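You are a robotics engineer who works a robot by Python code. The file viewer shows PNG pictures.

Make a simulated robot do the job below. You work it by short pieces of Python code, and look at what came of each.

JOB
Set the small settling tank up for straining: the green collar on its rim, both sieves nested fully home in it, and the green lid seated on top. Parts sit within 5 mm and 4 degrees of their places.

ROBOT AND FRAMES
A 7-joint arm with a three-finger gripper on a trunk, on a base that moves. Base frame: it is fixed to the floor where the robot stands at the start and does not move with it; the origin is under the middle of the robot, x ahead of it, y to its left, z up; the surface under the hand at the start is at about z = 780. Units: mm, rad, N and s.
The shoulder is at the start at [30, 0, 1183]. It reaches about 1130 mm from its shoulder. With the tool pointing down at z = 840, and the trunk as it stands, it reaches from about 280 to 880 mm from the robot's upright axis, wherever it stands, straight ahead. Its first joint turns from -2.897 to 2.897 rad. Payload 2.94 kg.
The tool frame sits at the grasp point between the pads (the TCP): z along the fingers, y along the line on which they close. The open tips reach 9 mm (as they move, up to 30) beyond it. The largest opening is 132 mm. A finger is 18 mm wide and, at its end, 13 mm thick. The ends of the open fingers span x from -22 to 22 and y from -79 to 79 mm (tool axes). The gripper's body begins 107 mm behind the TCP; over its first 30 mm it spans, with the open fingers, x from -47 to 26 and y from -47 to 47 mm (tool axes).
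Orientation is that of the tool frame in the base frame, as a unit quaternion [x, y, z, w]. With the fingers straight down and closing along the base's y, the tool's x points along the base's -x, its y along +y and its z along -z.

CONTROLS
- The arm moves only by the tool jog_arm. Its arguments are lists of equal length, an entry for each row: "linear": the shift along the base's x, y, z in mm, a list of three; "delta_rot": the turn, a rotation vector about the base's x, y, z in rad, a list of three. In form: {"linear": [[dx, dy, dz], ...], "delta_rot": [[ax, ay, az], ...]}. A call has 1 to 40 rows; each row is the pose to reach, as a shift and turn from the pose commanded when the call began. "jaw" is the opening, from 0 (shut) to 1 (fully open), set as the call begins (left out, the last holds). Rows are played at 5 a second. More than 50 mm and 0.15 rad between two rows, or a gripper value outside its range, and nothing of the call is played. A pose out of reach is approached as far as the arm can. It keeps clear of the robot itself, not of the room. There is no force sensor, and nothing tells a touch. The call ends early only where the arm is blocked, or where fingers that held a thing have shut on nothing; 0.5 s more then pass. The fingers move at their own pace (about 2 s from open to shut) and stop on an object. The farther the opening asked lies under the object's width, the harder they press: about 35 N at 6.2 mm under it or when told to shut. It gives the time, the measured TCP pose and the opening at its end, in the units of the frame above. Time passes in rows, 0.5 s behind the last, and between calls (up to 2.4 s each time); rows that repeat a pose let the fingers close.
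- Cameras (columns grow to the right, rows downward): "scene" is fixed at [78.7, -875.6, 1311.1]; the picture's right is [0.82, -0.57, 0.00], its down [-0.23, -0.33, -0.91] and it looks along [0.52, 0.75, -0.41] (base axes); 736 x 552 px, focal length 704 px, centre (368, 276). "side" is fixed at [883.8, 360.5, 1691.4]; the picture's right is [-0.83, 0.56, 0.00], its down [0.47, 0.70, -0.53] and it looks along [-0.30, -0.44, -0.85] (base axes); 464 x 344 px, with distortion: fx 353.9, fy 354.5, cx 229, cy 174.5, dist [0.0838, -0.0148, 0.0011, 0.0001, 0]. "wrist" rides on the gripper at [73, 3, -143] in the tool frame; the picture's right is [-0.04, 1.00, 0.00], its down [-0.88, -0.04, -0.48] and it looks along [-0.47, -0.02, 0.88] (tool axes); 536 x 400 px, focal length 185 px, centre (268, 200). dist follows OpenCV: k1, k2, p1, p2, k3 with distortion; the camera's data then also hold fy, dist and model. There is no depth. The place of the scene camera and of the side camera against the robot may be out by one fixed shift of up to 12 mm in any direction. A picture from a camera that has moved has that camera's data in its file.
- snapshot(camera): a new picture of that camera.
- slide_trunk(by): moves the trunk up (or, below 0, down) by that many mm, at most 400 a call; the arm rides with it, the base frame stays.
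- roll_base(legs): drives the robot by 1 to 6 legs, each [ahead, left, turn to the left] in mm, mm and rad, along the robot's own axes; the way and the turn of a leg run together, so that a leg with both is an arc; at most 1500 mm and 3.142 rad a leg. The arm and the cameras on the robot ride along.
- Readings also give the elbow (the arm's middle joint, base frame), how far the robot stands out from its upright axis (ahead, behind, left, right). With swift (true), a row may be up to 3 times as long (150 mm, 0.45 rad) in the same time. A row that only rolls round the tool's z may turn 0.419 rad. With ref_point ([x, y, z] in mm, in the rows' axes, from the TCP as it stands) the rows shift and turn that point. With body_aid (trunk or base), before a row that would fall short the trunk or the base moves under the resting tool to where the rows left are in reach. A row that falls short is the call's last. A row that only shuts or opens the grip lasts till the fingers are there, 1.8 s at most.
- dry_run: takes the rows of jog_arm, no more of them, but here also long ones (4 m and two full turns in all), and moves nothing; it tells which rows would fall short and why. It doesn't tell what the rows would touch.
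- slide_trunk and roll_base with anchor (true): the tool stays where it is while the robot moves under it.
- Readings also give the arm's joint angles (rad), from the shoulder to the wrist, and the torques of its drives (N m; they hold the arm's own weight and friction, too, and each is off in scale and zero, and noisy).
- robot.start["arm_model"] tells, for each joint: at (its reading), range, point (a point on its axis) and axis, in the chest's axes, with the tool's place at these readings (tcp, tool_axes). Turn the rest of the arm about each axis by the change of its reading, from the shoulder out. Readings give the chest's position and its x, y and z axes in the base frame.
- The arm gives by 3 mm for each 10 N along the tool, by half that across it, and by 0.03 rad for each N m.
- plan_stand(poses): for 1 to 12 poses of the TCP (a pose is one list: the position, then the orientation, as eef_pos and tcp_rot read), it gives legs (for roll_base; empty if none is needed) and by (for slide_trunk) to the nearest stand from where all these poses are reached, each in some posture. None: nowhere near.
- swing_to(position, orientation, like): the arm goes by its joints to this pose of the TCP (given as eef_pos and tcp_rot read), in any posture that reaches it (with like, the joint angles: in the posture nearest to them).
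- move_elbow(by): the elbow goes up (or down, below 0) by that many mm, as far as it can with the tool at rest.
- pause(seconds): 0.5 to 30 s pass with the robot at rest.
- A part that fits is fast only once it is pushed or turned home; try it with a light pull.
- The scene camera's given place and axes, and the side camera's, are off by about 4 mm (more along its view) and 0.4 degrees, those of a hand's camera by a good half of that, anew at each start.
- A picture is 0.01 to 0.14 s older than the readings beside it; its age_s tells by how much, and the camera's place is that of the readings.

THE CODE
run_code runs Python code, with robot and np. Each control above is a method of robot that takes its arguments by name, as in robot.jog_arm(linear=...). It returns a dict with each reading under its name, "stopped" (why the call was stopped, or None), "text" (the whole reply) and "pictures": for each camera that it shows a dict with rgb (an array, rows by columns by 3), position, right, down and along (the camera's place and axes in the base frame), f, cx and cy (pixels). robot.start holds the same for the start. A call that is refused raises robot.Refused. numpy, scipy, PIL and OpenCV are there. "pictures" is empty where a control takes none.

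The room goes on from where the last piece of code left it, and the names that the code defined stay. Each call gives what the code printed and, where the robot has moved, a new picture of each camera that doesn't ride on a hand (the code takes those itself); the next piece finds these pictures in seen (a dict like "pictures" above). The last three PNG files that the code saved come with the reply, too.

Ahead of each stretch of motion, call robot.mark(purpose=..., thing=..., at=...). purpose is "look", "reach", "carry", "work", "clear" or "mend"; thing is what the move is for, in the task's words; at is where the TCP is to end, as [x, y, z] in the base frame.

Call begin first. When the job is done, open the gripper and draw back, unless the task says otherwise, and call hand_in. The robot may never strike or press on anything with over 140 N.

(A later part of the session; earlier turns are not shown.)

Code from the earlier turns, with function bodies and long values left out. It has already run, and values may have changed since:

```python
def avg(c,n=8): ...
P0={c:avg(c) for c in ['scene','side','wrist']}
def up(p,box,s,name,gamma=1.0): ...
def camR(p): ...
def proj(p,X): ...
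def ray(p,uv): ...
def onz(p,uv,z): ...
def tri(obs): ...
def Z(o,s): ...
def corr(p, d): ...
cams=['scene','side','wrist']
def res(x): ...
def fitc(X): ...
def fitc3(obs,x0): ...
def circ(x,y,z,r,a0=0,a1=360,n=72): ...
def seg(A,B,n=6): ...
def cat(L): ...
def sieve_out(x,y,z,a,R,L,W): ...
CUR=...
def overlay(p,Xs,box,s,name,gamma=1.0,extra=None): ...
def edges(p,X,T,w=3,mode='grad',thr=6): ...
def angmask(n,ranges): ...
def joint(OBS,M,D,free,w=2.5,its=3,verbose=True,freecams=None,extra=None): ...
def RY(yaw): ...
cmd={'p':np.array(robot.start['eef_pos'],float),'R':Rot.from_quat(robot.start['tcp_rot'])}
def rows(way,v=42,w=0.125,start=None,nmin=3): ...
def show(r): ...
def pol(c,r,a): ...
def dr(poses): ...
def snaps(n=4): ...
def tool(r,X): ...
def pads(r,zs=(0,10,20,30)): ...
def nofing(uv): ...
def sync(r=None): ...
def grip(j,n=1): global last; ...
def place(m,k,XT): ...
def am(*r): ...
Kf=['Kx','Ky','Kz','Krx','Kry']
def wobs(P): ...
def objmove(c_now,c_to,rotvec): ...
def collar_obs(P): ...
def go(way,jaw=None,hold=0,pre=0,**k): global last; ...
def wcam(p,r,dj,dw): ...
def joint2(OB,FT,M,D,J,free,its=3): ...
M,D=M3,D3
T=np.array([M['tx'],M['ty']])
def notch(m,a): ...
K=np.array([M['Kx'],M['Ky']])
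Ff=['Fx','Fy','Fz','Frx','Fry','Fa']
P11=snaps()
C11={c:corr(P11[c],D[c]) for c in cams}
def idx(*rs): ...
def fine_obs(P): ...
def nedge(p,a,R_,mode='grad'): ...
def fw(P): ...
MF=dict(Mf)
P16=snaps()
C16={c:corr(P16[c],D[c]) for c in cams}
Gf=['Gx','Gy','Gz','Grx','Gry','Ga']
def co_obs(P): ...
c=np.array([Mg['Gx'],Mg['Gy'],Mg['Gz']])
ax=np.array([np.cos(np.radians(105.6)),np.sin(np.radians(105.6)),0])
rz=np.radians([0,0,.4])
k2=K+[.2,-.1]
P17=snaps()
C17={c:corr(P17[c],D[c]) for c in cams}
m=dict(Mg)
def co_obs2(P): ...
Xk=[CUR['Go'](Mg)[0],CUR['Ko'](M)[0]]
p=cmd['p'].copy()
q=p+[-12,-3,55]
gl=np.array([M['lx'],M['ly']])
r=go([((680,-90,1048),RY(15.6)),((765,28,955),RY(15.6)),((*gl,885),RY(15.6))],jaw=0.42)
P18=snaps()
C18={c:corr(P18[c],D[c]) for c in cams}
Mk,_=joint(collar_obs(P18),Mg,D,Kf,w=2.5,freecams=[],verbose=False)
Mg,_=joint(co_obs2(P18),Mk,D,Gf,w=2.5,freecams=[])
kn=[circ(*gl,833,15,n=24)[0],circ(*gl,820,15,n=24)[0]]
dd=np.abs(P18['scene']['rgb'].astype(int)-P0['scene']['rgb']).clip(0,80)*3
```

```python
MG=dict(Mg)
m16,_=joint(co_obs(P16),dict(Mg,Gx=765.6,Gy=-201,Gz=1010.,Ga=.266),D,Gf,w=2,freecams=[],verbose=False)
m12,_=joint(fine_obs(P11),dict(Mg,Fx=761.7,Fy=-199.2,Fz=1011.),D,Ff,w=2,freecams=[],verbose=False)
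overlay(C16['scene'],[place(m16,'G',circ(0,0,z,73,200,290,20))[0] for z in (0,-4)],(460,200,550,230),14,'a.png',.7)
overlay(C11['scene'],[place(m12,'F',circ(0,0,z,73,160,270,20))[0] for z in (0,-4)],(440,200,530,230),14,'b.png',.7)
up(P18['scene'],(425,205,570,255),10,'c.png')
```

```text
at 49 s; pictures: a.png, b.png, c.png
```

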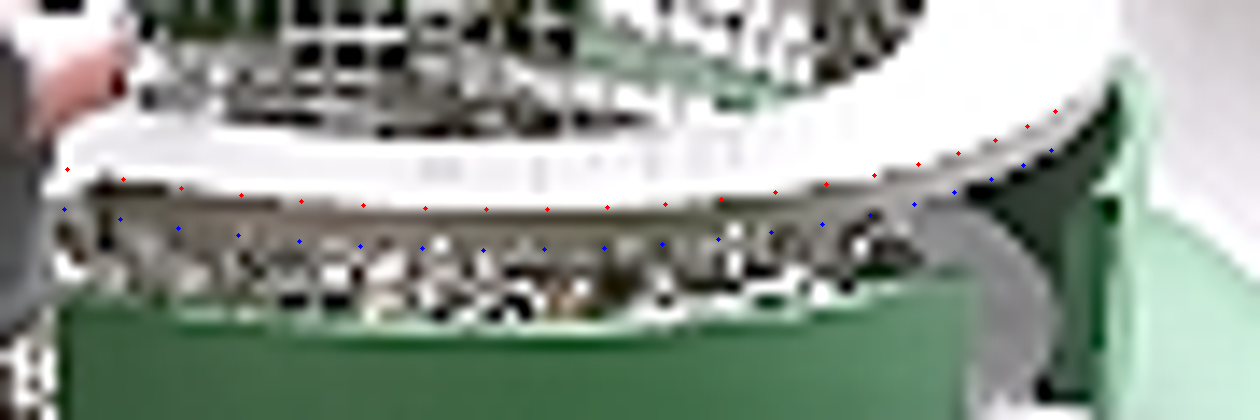

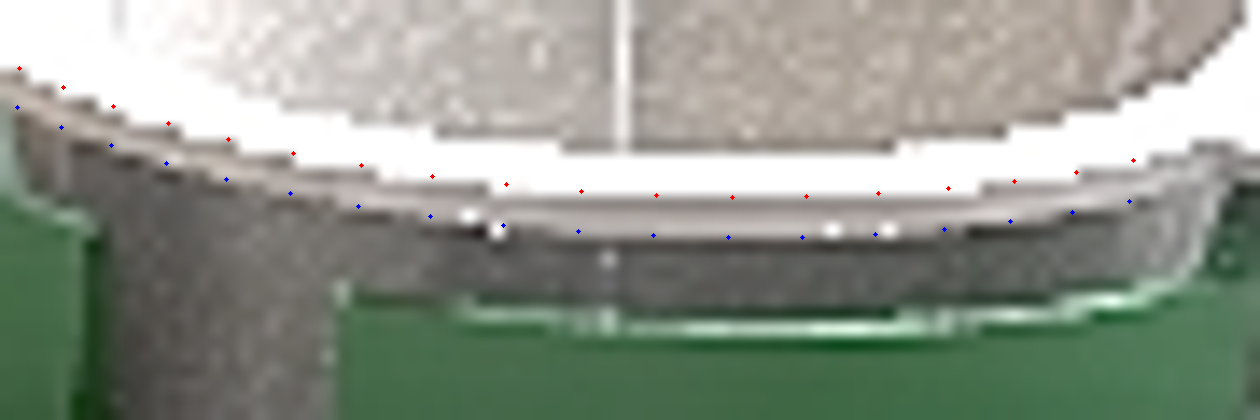

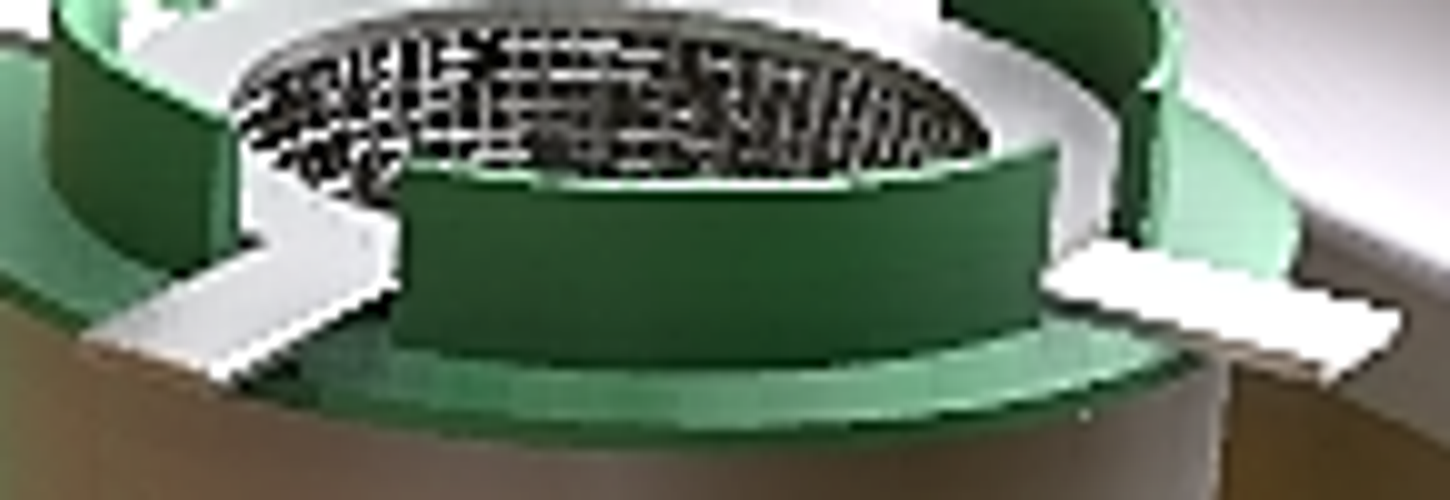

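```python
r=go([((gl[0]-0.5,gl[1]+0.3,841),RY(15.6))],v=18)
assert r['stopped'] is None
r=grip(0.12)
P19=snaps(); R19=r
C19={c:corr(P19[c],D[c]) for c in cams}
CUR['Lo']=lambda m:place(m,'L',circ(0,0,0,m['lR']))
Lf=['Lx','Ly','Lz','Lrx','Lry']
m=dict(MG); m.update(Lx=gl[0],Ly=gl[1],Lz=M['lz'],Lrx=0.,Lry=0.)
Ml,_=joint([('side',P19['side'],'Lo','grad',am((300,170))),('scene',P19['scene'],'Lo','grad',am((95,250)))],m,D,['Lx','Ly','Lz'],w=2.5,freecams=[])
overlay(C19['wrist'],[CUR['Lo'](Ml)[0]],(150,70,390,290),4,'a.png')
overlay(C19['scene'],[CUR['Lo'](Ml)[0]],(335,205,435,305),9,'b.png')
```

```text
t 50.4 stopped None pos [775.3, 45.8, 840.5] err [-3.7  -0.31 -0.5 ] roterr deg [-0.05  0.34  0.27] gap 55.3
 q [-0.073, 0.93, 0.342, 0.997, -0.01, 0.878, -0.195] tau [-2.38, -39.09, -24.47, -9.1, -0.01, -0.14, 0.16] chest [2.3, -7.3, 1183.0] [1.0, 1.4, -0.001]
t 52.0 stopped None pos [775.4, 45.5, 841.0] err [-3.6  -0.61  0.  ] roterr deg [0.05 0.47 0.27] gap 31.4
 q [-0.072, 0.93, 0.342, 0.995, -0.009, 0.88, -0.199] tau [-1.78, -37.8, -24.2, -9.23, 0.18, -0.16, 0.14] chest [2.2, -7.3, 1183.0] [1.0, 1.4, -0.001]
side Lo 46 med 0.08 bias 0.02
scene Lo 29 med 0.09 bias 0.01
{'Lx': (779.524, 0.32), 'Ly': (45.554, 0.37), 'Lz': (803.437, 0.3)}
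at 52 s; pictures: scene, side, a.png, b.png
```

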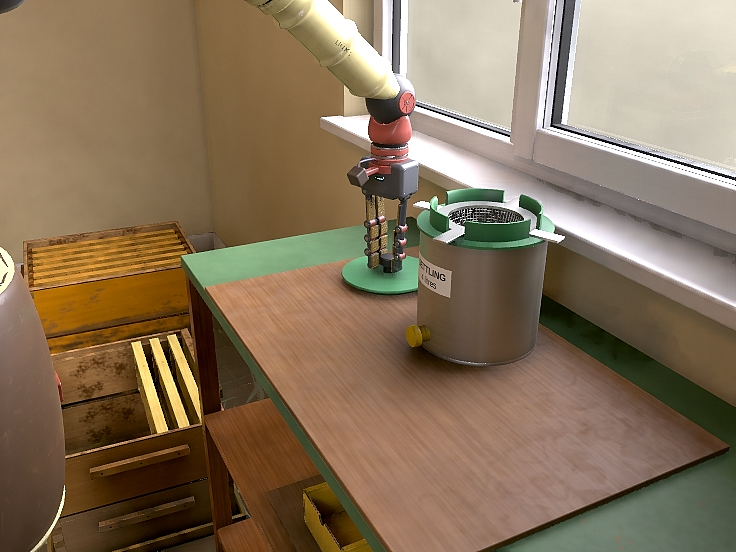

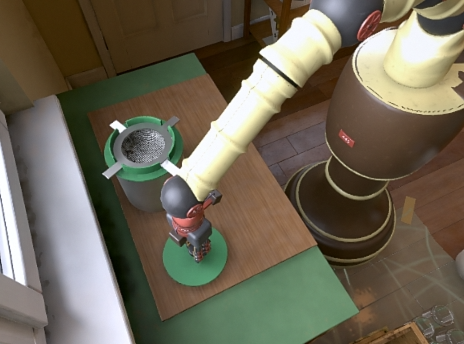

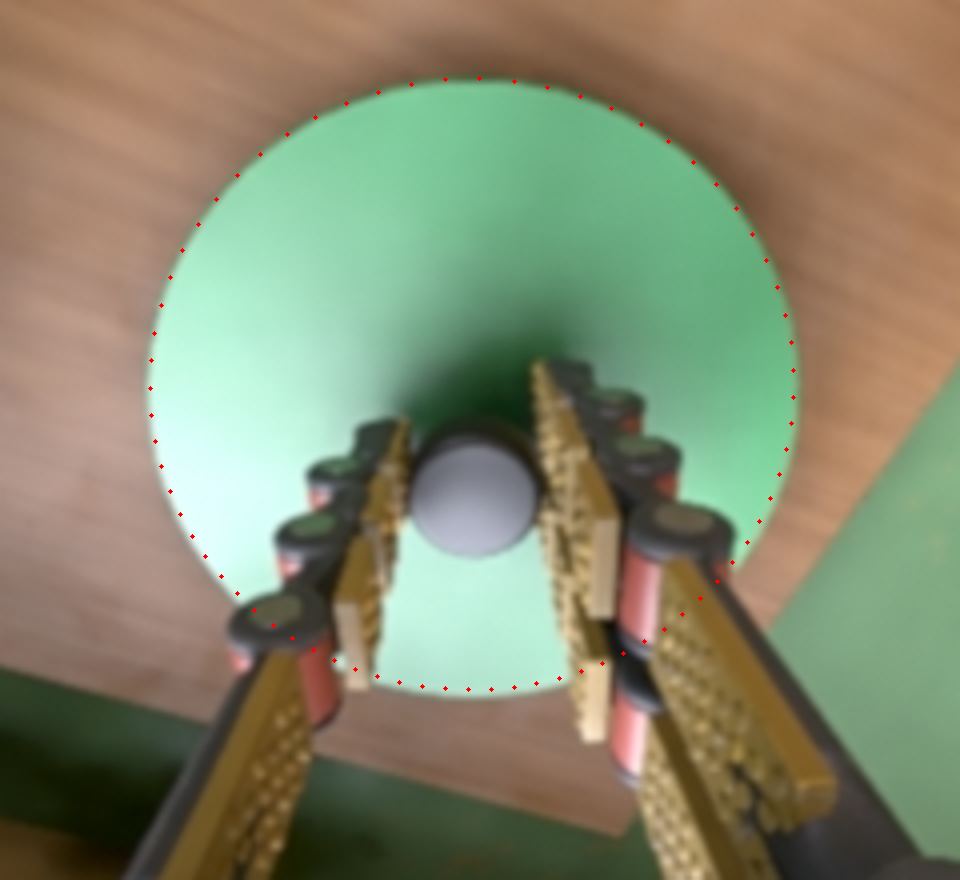

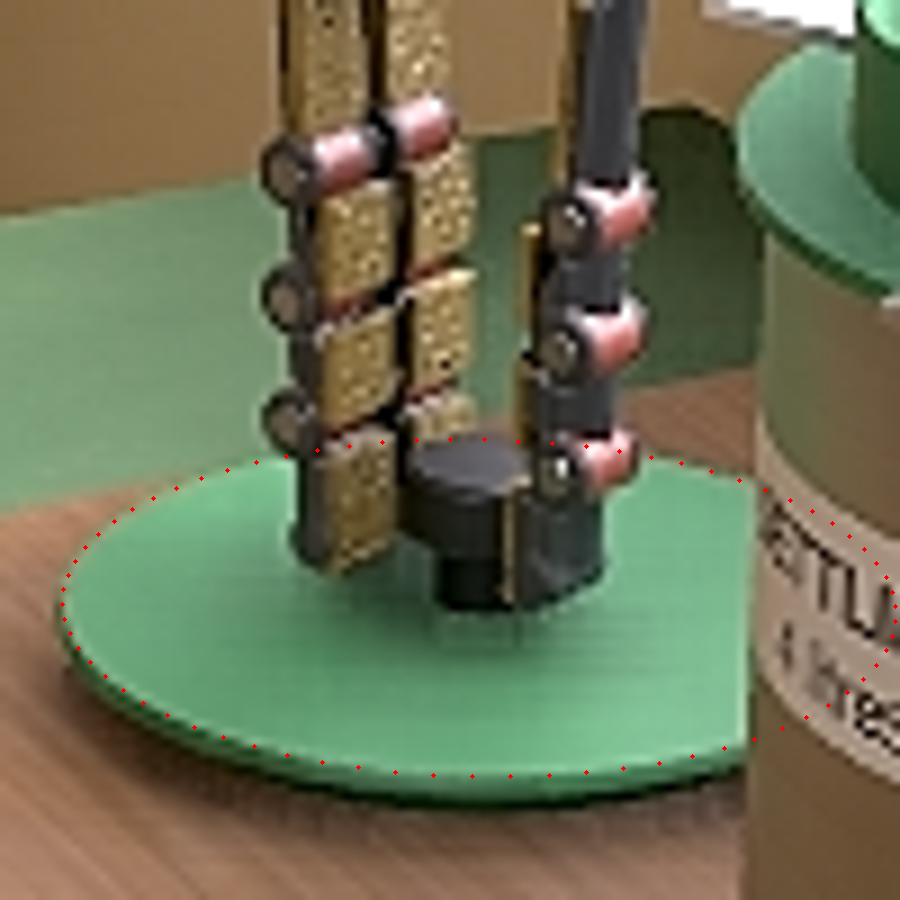

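```python
K=np.array([MG['Kx'],MG['Ky']])
robot.mark(purpose='carry',thing='green lid',at=[float(K[0]-4),float(K[1]),1041.])
sync()
c=np.array([Ml['Lx'],Ml['Ly'],Ml['Lz']]); d=K-c[:2]
way=[objmove(c,[*(c[:2]+d*f),z],[0,0,0]) for f,z in [(0,970),(.1,1030),(.45,1050),(.9,1042),(1,1022)]]
r=go(way,v=35)
P20=snaps(); R20=r
C20={c:corr(P20[c],D[c]) for c in cams}
m=dict(Ml); m.update(Lx=K[0],Ly=K[1],Lz=1022.)
Xk=[CUR['Lo'](m)[0],CUR['Ko'](m)[0]]
overlay(C20['wrist'],Xk,(150,70,390,290),4,'a.png')
overlay(C20['scene'],Xk,(400,140,580,270),7,'b.png',.8)
overlay(C20['side'],Xk,(90,95,200,195),9,'c.png')
```

```text
t 55.6 stopped None pos [763.3, -202.3, 1059.2] err [ 2.83 -1.44 -0.36] roterr deg [0. 0. 0.] gap 31.4
 q [0.255, 0.74, 0.22, 0.983, -0.01, 1.201, -0.525] tau [-1.82, -36.63, -26.69, -11.58, -0.02, 0.04, 0.12] chest [1.9, -10.5, 1183.0] [1.0, 1.4, -0.001]
at 56 s; pictures: scene, side, a.png, b.png, c.png
```

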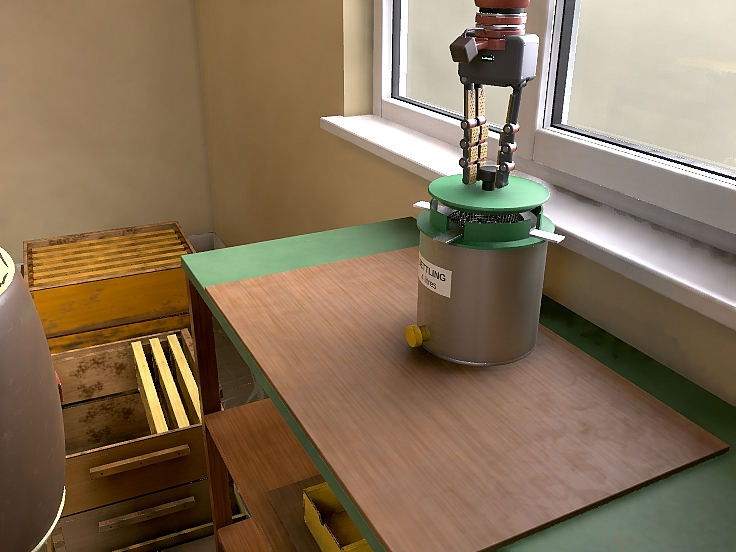

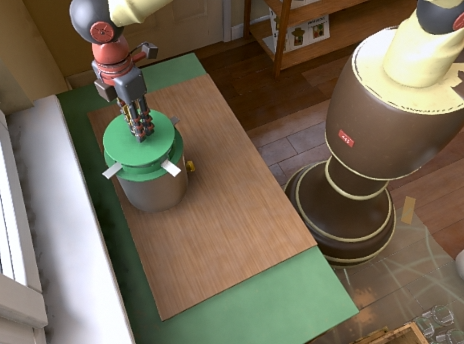

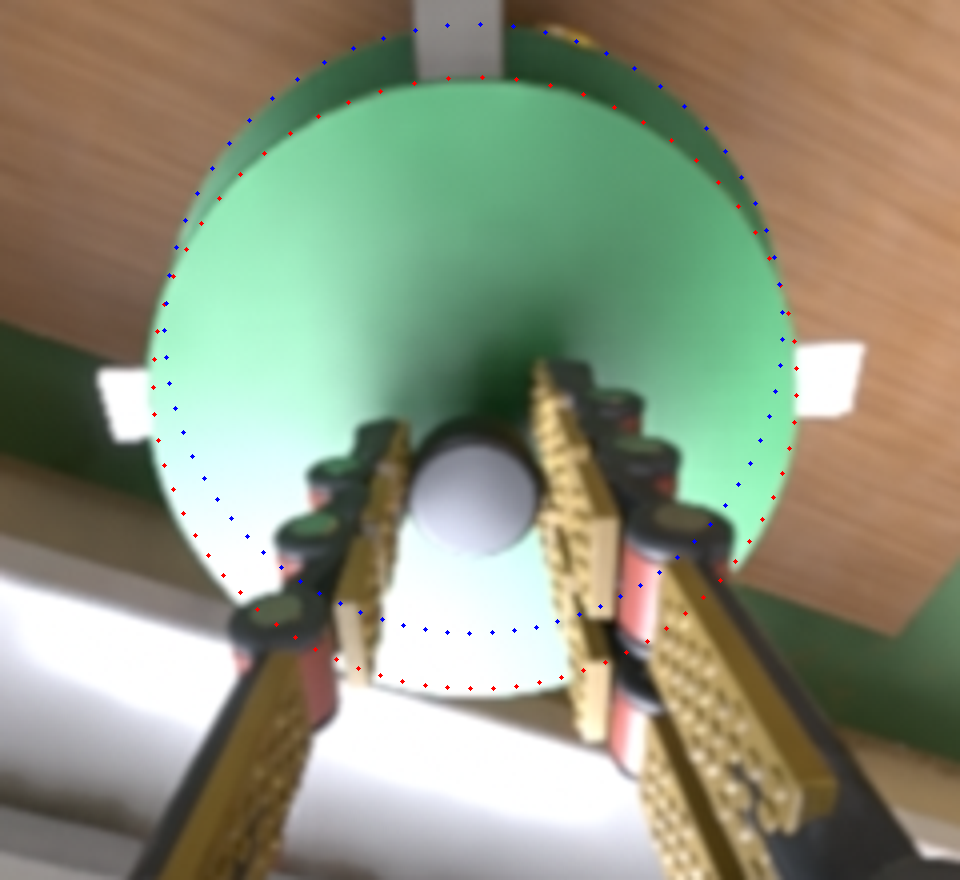

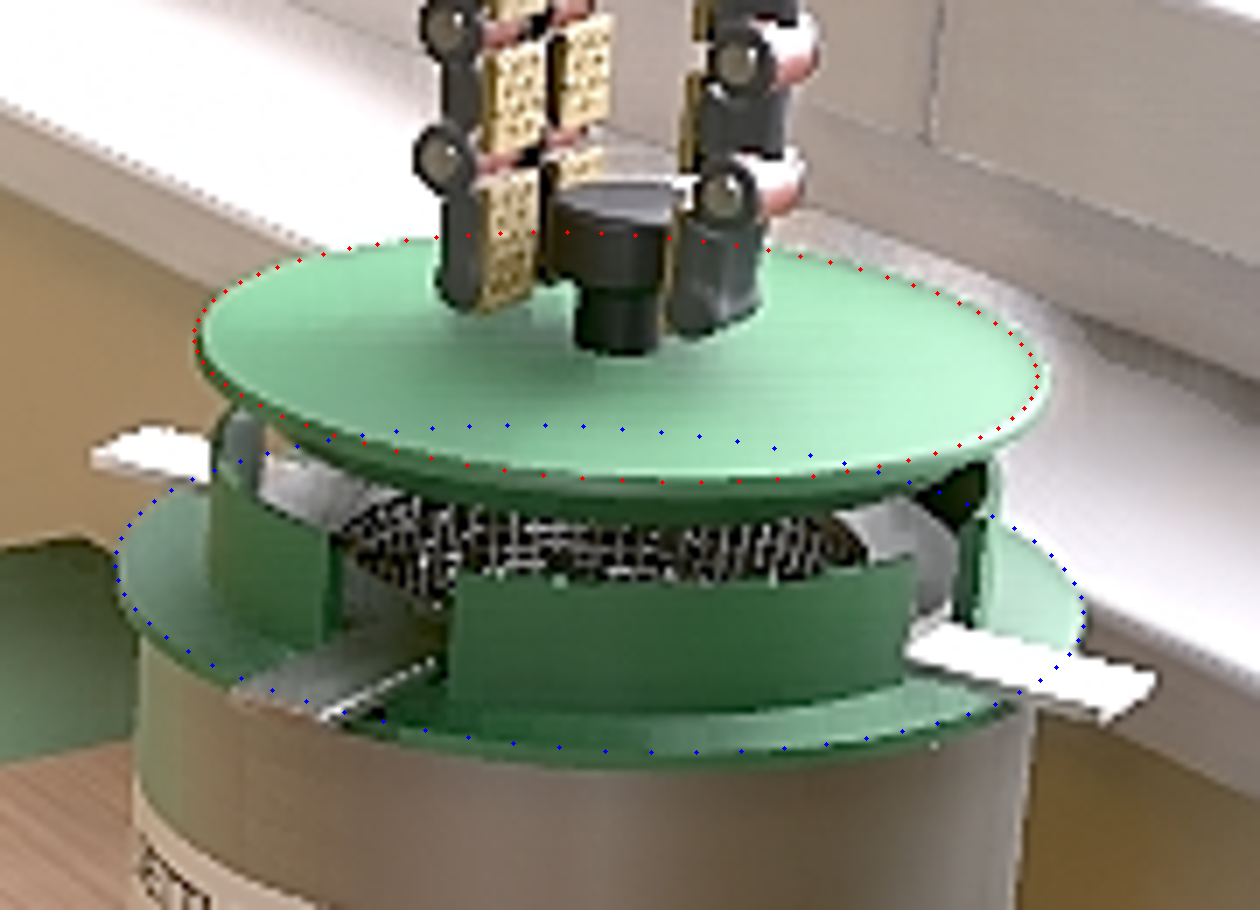

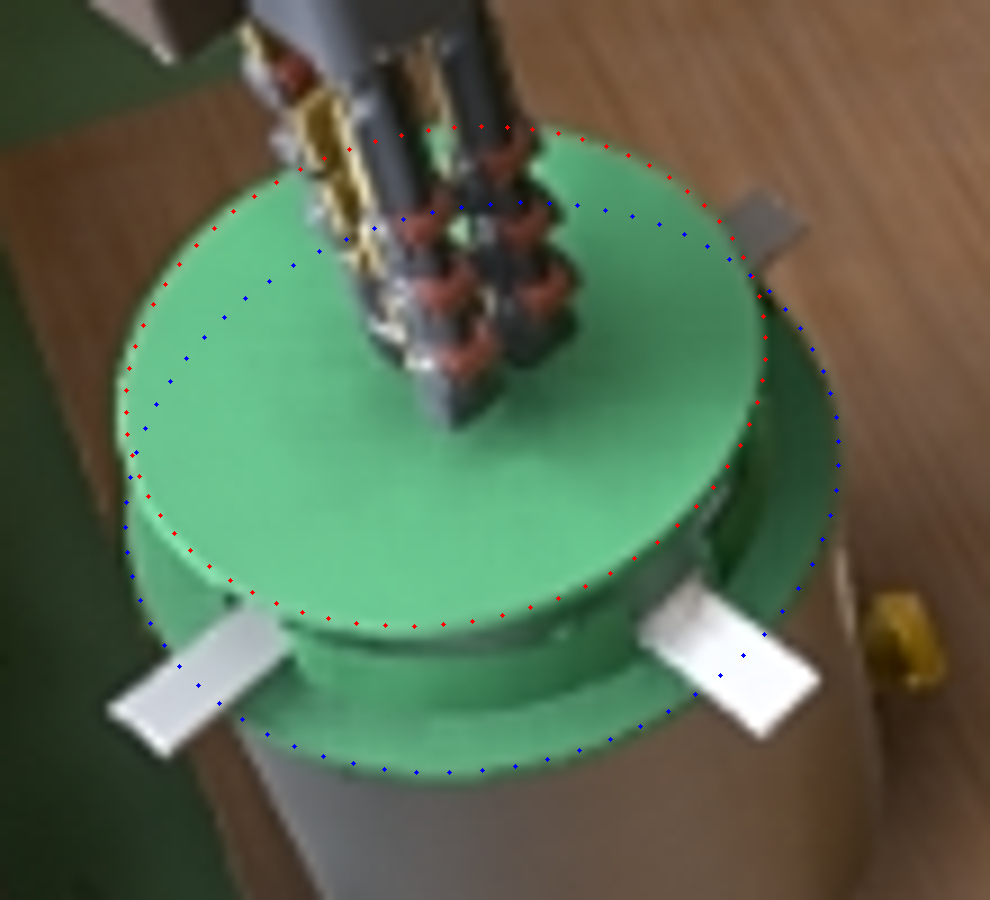

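```python
def lid_obs(P): return [('scene',P['scene'],'Lo','grad',am((75,135),(320,15))),('scene',P['scene'],'Lo','-',am((150,290))),
   ('side',P['side'],'Lo','grad',am((200,222),(270,345))),('side',P['side'],'Lo','-',am((355,170)))]
Ml,_=joint(lid_obs(P20),m,D,Lf,w=2.5,freecams=[]); print(np.degrees([Ml['Lrx'],Ml['Lry']]),K)
def lw(P): return [('wrist',P['wrist'],'Lo','grad',am((75,315),(0,32))),('wrist',P['wrist'],'Ko','grad',am((145,180),(208,245)))]
Ml2,_=joint(lid_obs(P20)+lw(P20),Ml,D,Lf,w=3,freecams=['wrist']); print(np.degrees([Ml2['Lrx'],Ml2['Lry']]),K)
overlay(C20['scene'],[CUR['Lo'](Ml)[0],place(Ml,'L',circ(0,0,-12,73))[0],CUR['Kwi'](Ml)[0]],(400,160,580,260),7,'b.png',.7)
```

```text
scene Lo 22 med 0.13 bias 0.22
scene Lo 28 med 0.12 bias 0.23
side Lo 19 med 0.12 bias 0.16
side Lo 34 med 0.23 bias 0.29
{'Lx': (766.644, 0.32), 'Ly': (-201.16, 0.5), 'Lz': (1022.327, 0.33), 'Lrx': (-0.003, 0.0), 'Lry': (0.005, 0.0)}
[-0.18  0.29] [ 764.59 -200.8 ]
scene Lo 22 med 0.10 bias 0.12
scene Lo 28 med 0.11 bias 0.20
side Lo 19 med 0.05 bias 0.16
side Lo 33 med 0.23 bias 0.32
wrist Lo 53 med 0.16 bias 0.44
wrist Ko 14 med 0.25 bias -0.34
{'Lx': (766.069, 0.27), 'Ly': (-201.371, 0.29), 'Lz': (1022.581, 0.33), 'Lrx': (-0.003, 0.0), 'Lry': (0.004, 0.0)}
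wrist [-1.05 -0.84  1.62] [0.16 0.01 0.02]
[-0.16  0.24] [ 764.59 -200.8 ]
at 56 s; pictures: b.png
```

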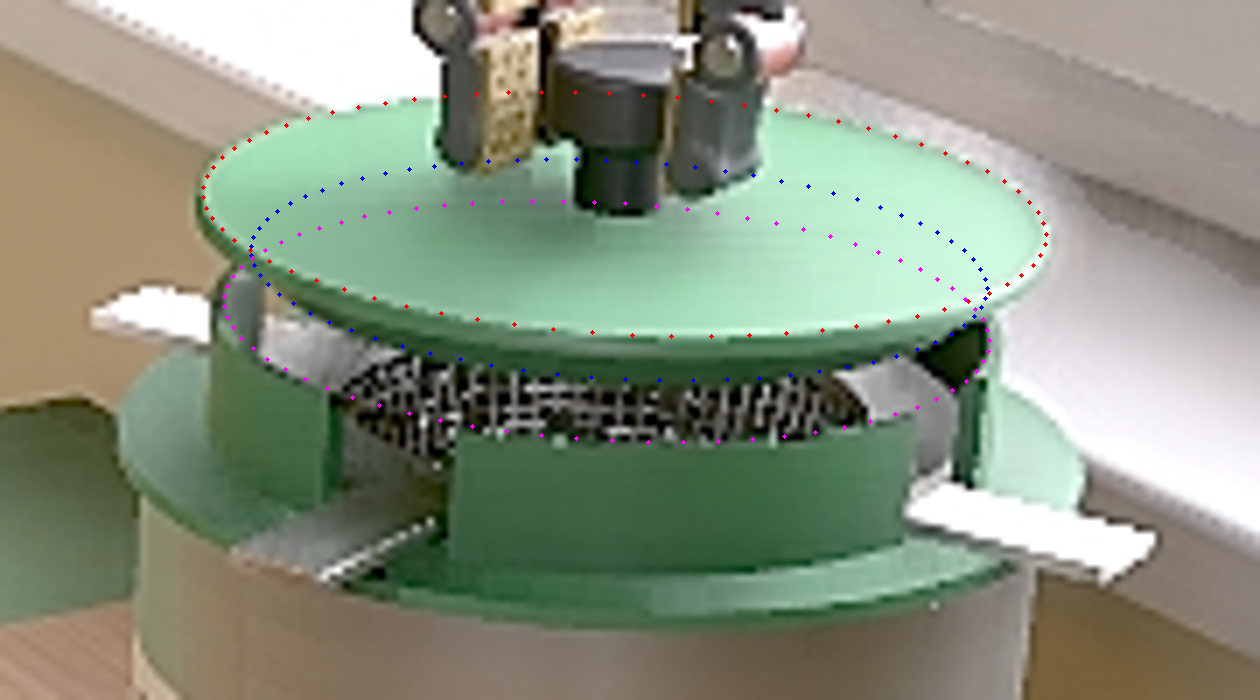

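```python
sync()
c=np.array([766.35,-201.25,1022.45]); k2=K+[.4,0]; rv=np.radians([.15,-.2,0])
r=go([objmove(c,[*k2,1016.],rv),objmove(c,[*k2,1001.5],rv)],v=5)
P21=snaps(); R21=r
C21={c:corr(P21[c],D[c]) for c in cams}
m=dict(Ml); m.update(Lx=K[0],Ly=K[1],Lz=1004.,Lrx=0,Lry=0)
Ml,_=joint(lid_obs(P21),m,D,Lf,w=2.5,freecams=[]); print(np.degrees([Ml['Lrx'],Ml['Lry']]),K)
overlay(C21['scene'],[CUR['Lo'](Ml)[0],CUR['Ko'](Ml)[0]],(400,160,580,260),7,'b.png',.7)
```

```text
t 57.2 stopped None pos [761.5, -200.7, 1039.6] err [-0.31  1.25  1.36] roterr deg [-0.15  0.2  -0.  ] gap 31.4
 q [0.255, 0.744, 0.237, 0.998, -0.01, 1.164, -0.525] tau [-0.87, -33.9, -24.22, -10.81, -0.24, -0.27, 0.29] chest [1.8, -10.2, 1182.2] [1.0, 1.4, -0.001]
scene Lo 23 med 0.10 bias 0.09
scene Lo 27 med 0.12 bias 0.18
side Lo 18 med 0.25 bias 0.25
side Lo 32 med 0.14 bias 0.16
{'Lx': (764.735, 0.35), 'Ly': (-199.679, 0.49), 'Lz': (1003.148, 0.34), 'Lrx': (-0.001, 0.0), 'Lry': (0.004, 0.0)}
[-0.05  0.21] [ 764.59 -200.8 ]
at 57 s; pictures: scene, side, b.png
```

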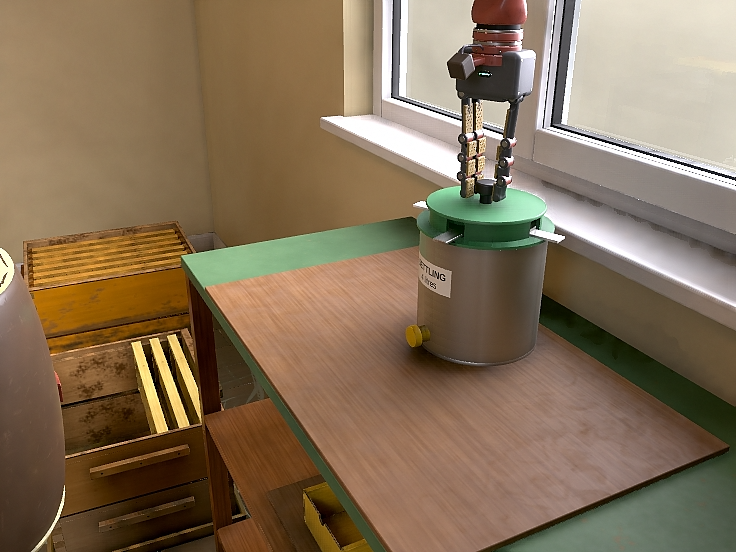

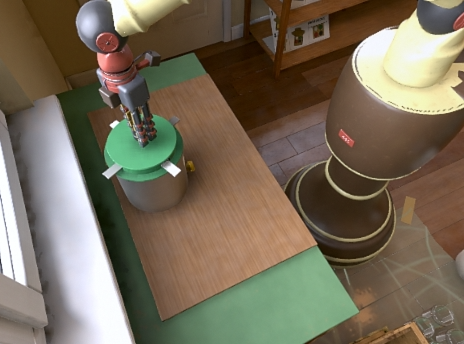

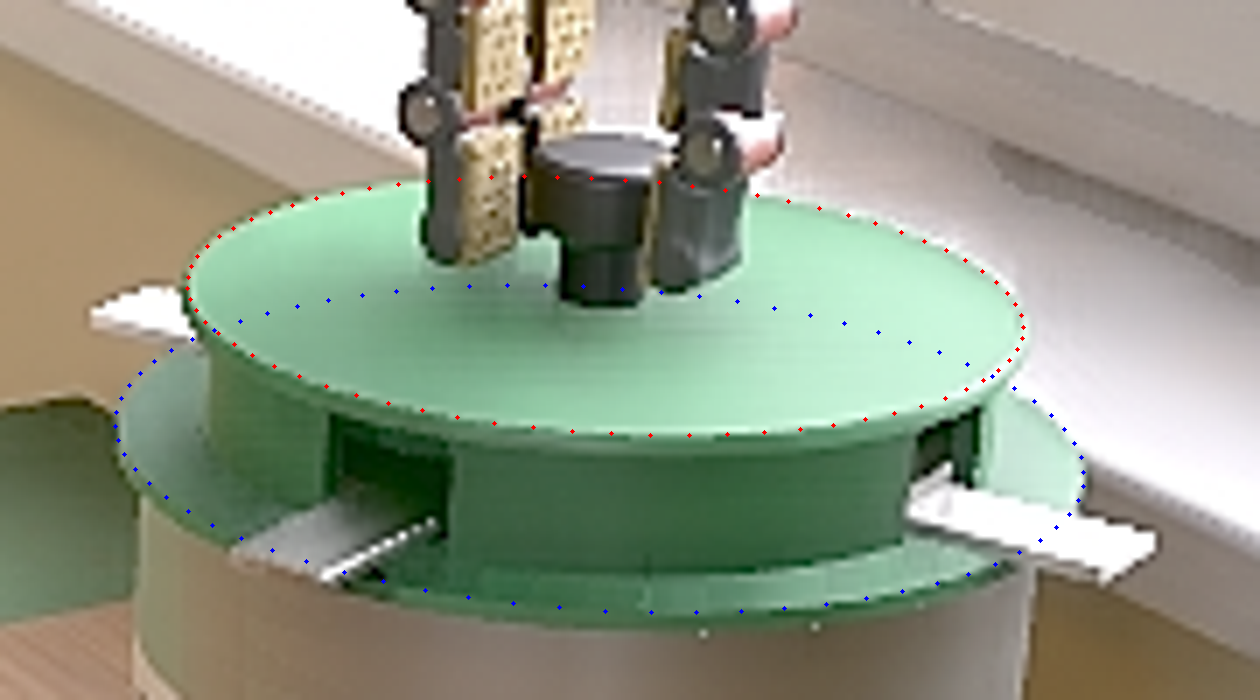

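```python
p=cmd['p'].copy()
robot.mark(purpose='work',thing='green lid',at=[float(p[0]),float(p[1]),1039.])
r=go([(p+[0,0,-4],cmd['R'])],v=5)
P22=snaps(); R22=r
Ml3,_=joint(lid_obs(P22),Ml,D,Lf,w=2.5,freecams=[]); print(np.degrees([Ml3['Lrx'],Ml3['Lry']]),K)
```

```text
t 58.1 stopped None pos [761.8, -201.0, 1039.6] err [-0.01  0.95  5.36] roterr deg [-0.23 -0.04 -0.  ] gap 31.4
 q [0.255, 0.75, 0.236, 0.991, -0.009, 1.166, -0.525] tau [-2.55, -28.86, -19.53, -8.6, 0.38, -0.73, 0.08] chest [0.6, -8.8, 1182.6] [1.0, 1.4, -0.001]
scene Lo 23 med 0.07 bias 0.07
scene Lo 27 med 0.15 bias 0.16
side Lo 18 med 0.22 bias 0.22
side Lo 33 med 0.11 bias 0.20
{'Lx': (765.027, 0.34), 'Ly': (-200.092, 0.49), 'Lz': (1003.175, 0.34), 'Lrx': (-0.0, 0.0), 'Lry': (0.004, 0.0)}
[-0.01  0.26] [ 764.59 -200.8 ]
at 58 s; pictures: scene, side
```

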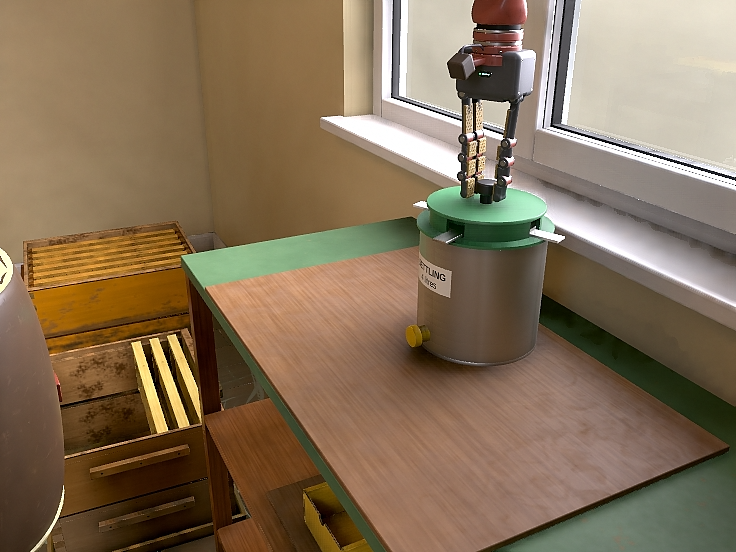

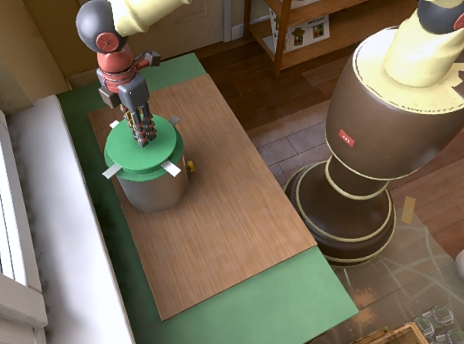

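```python
p=cmd['p'].copy(); end=np.array([620.,-160.,1150.])
robot.mark(purpose='clear',thing='green lid',at=end.tolist())
st={'p':p+[0,0,4.7],'R':cmd['R']}
a=rows([(p+[0,0,55],cmd['R']),(p+[-35,10,100],cmd['R']),(end,cmd['R'])],v=35,start=st)
lin=[[0,0,4.7]]*5+[(np.array(l)+[0,0,4.7]).tolist() for l in a['linear']]
r=robot.jog_arm(linear=lin,delta_rot=[[0,0,0]]*len(lin),jaw=1.0); cmd['p']=end; last=r; show(r)
P23=snaps(); C23={c:corr(P23[c],D[c]) for c in cams}
Me,_=joint(lid_obs(P23),Ml3,D,Lf,w=2.5,freecams=[],verbose=False)
ko=[o for o in collar_obs(P23) if o[2] in('Kfo',)]+[('scene',P23['scene'],'Ko','grad',am((300,335),(120,150))),('scene',P23['scene'],'Ko','-',am((150,185),(215,270))),('side',P23['side'],'Ko','grad',am((325,5),(150,185))),('side',P23['side'],'Kob','grad',am((30,95),(118,140)))]
Me,_=joint(ko,Me,D,Kf,w=2,freecams=[],verbose=False)
print('tank',T,M['tz'])
for k in 'KL': print(k,[round(float(Me[k+s]),1) for s in 'xyz'],np.degrees([Me[k+'rx'],Me[k+'ry']]))
Xk=[CUR['Lo'](Me)[0],CUR['Ko'](Me)[0],CUR['Go'](MG)[0][idx((30,49),(79,98))],CUR['Fo'](dict(MF,Fx=764.6,Fy=-200.3,Fz=977.9,Frx=0,Fry=0))[0][idx((30,49),(79,98))]]
overlay(C23['scene'],Xk,(390,160,580,375),5,'b.png',.8)
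overlay(C23['side'],Xk,(90,95,200,215),8,'c.png')
up(P23['wrist'],(170,170,370,320),5,'a.png')
```

```text
t 61.4 stopped None pos [619.5, -156.6, 1150.1] err [-0.5  3.4  0.1] roterr deg [-0.06 -0.48 -0.13] gap 131.7
 q [0.243, 0.26, 0.33, 1.431, -0.007, 1.117, -0.515] tau [-2.21, -26.13, -22.22, -10.96, 0.06, 0.07, 0.11] chest [0.8, -8.7, 1182.4] [1.0, 1.4, -0.001]
tank [ 764.13 -200.02] 969.7101416399166
K [764.5, -201.1, 974.2] [ 0.09 -0.23]
L [764.9, -199.5, 1003.2] [-0.05  0.23]
at 61 s; pictures: scene, side, b.png, c.png, a.png
```

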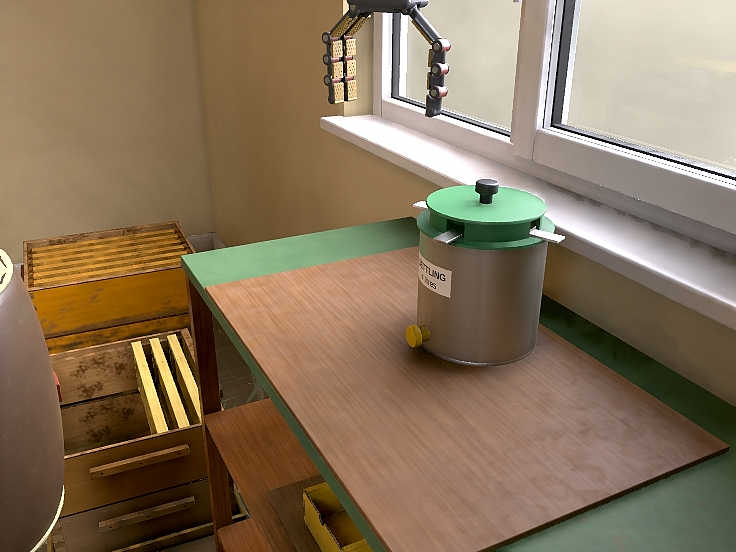

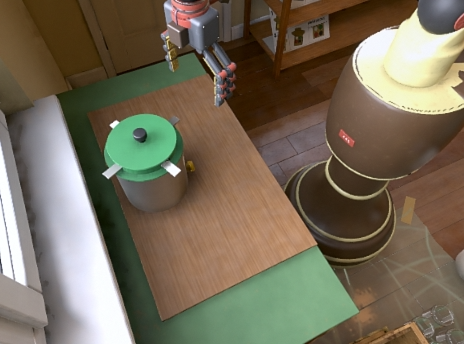

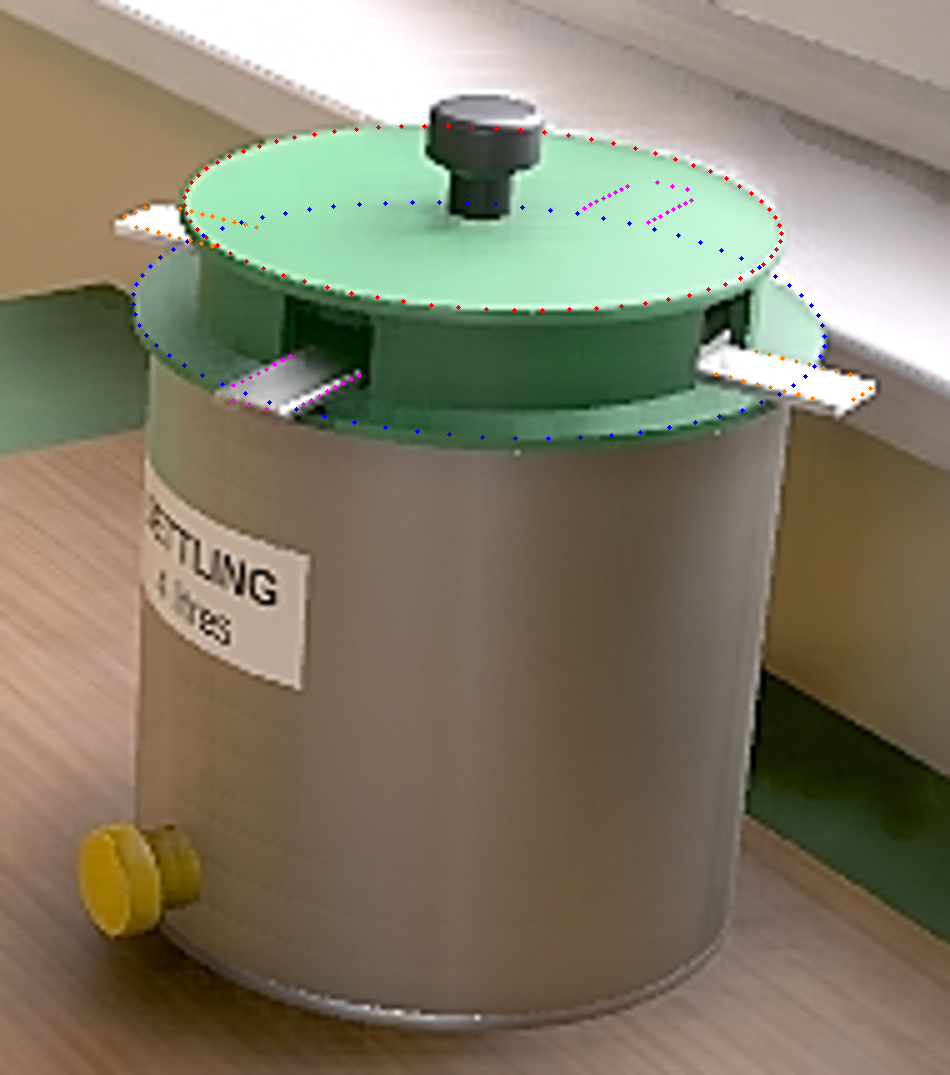

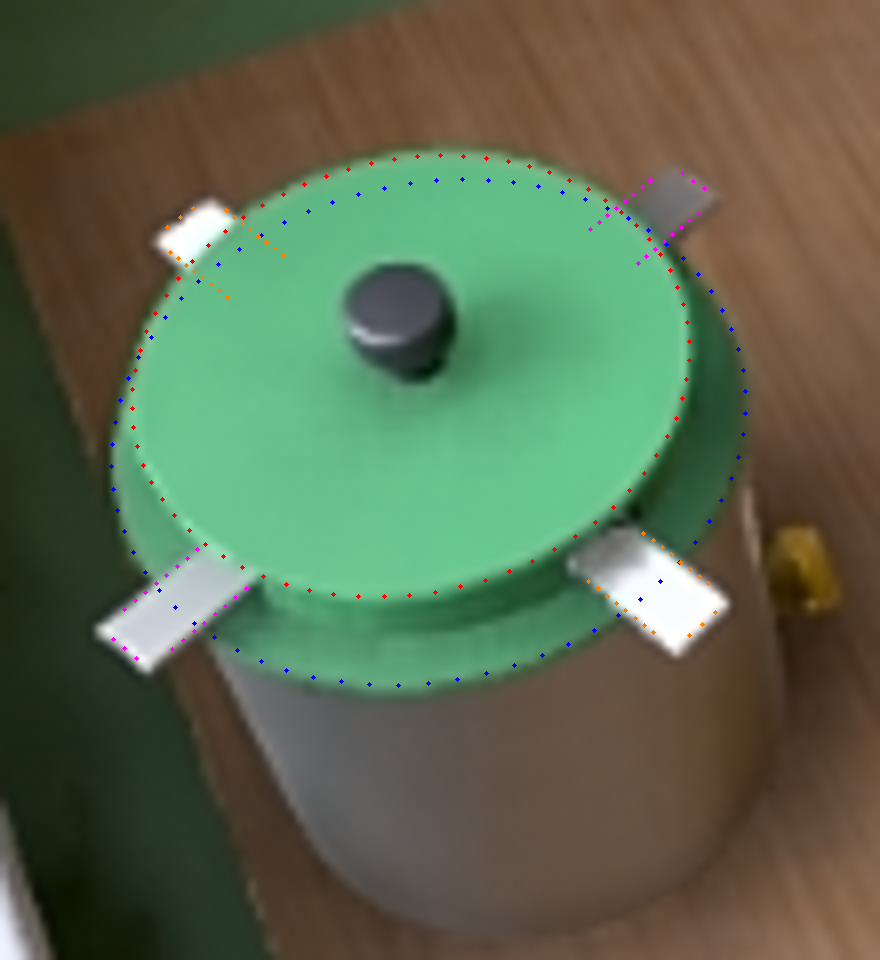

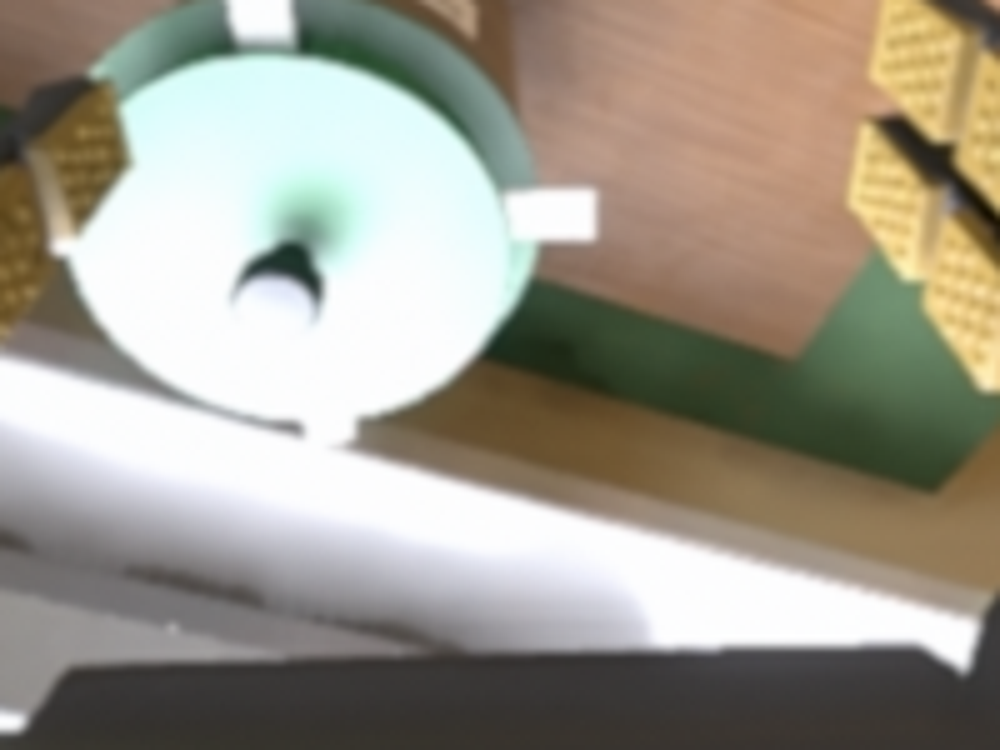

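Request:
hand_in()

```text
Handed in.
```

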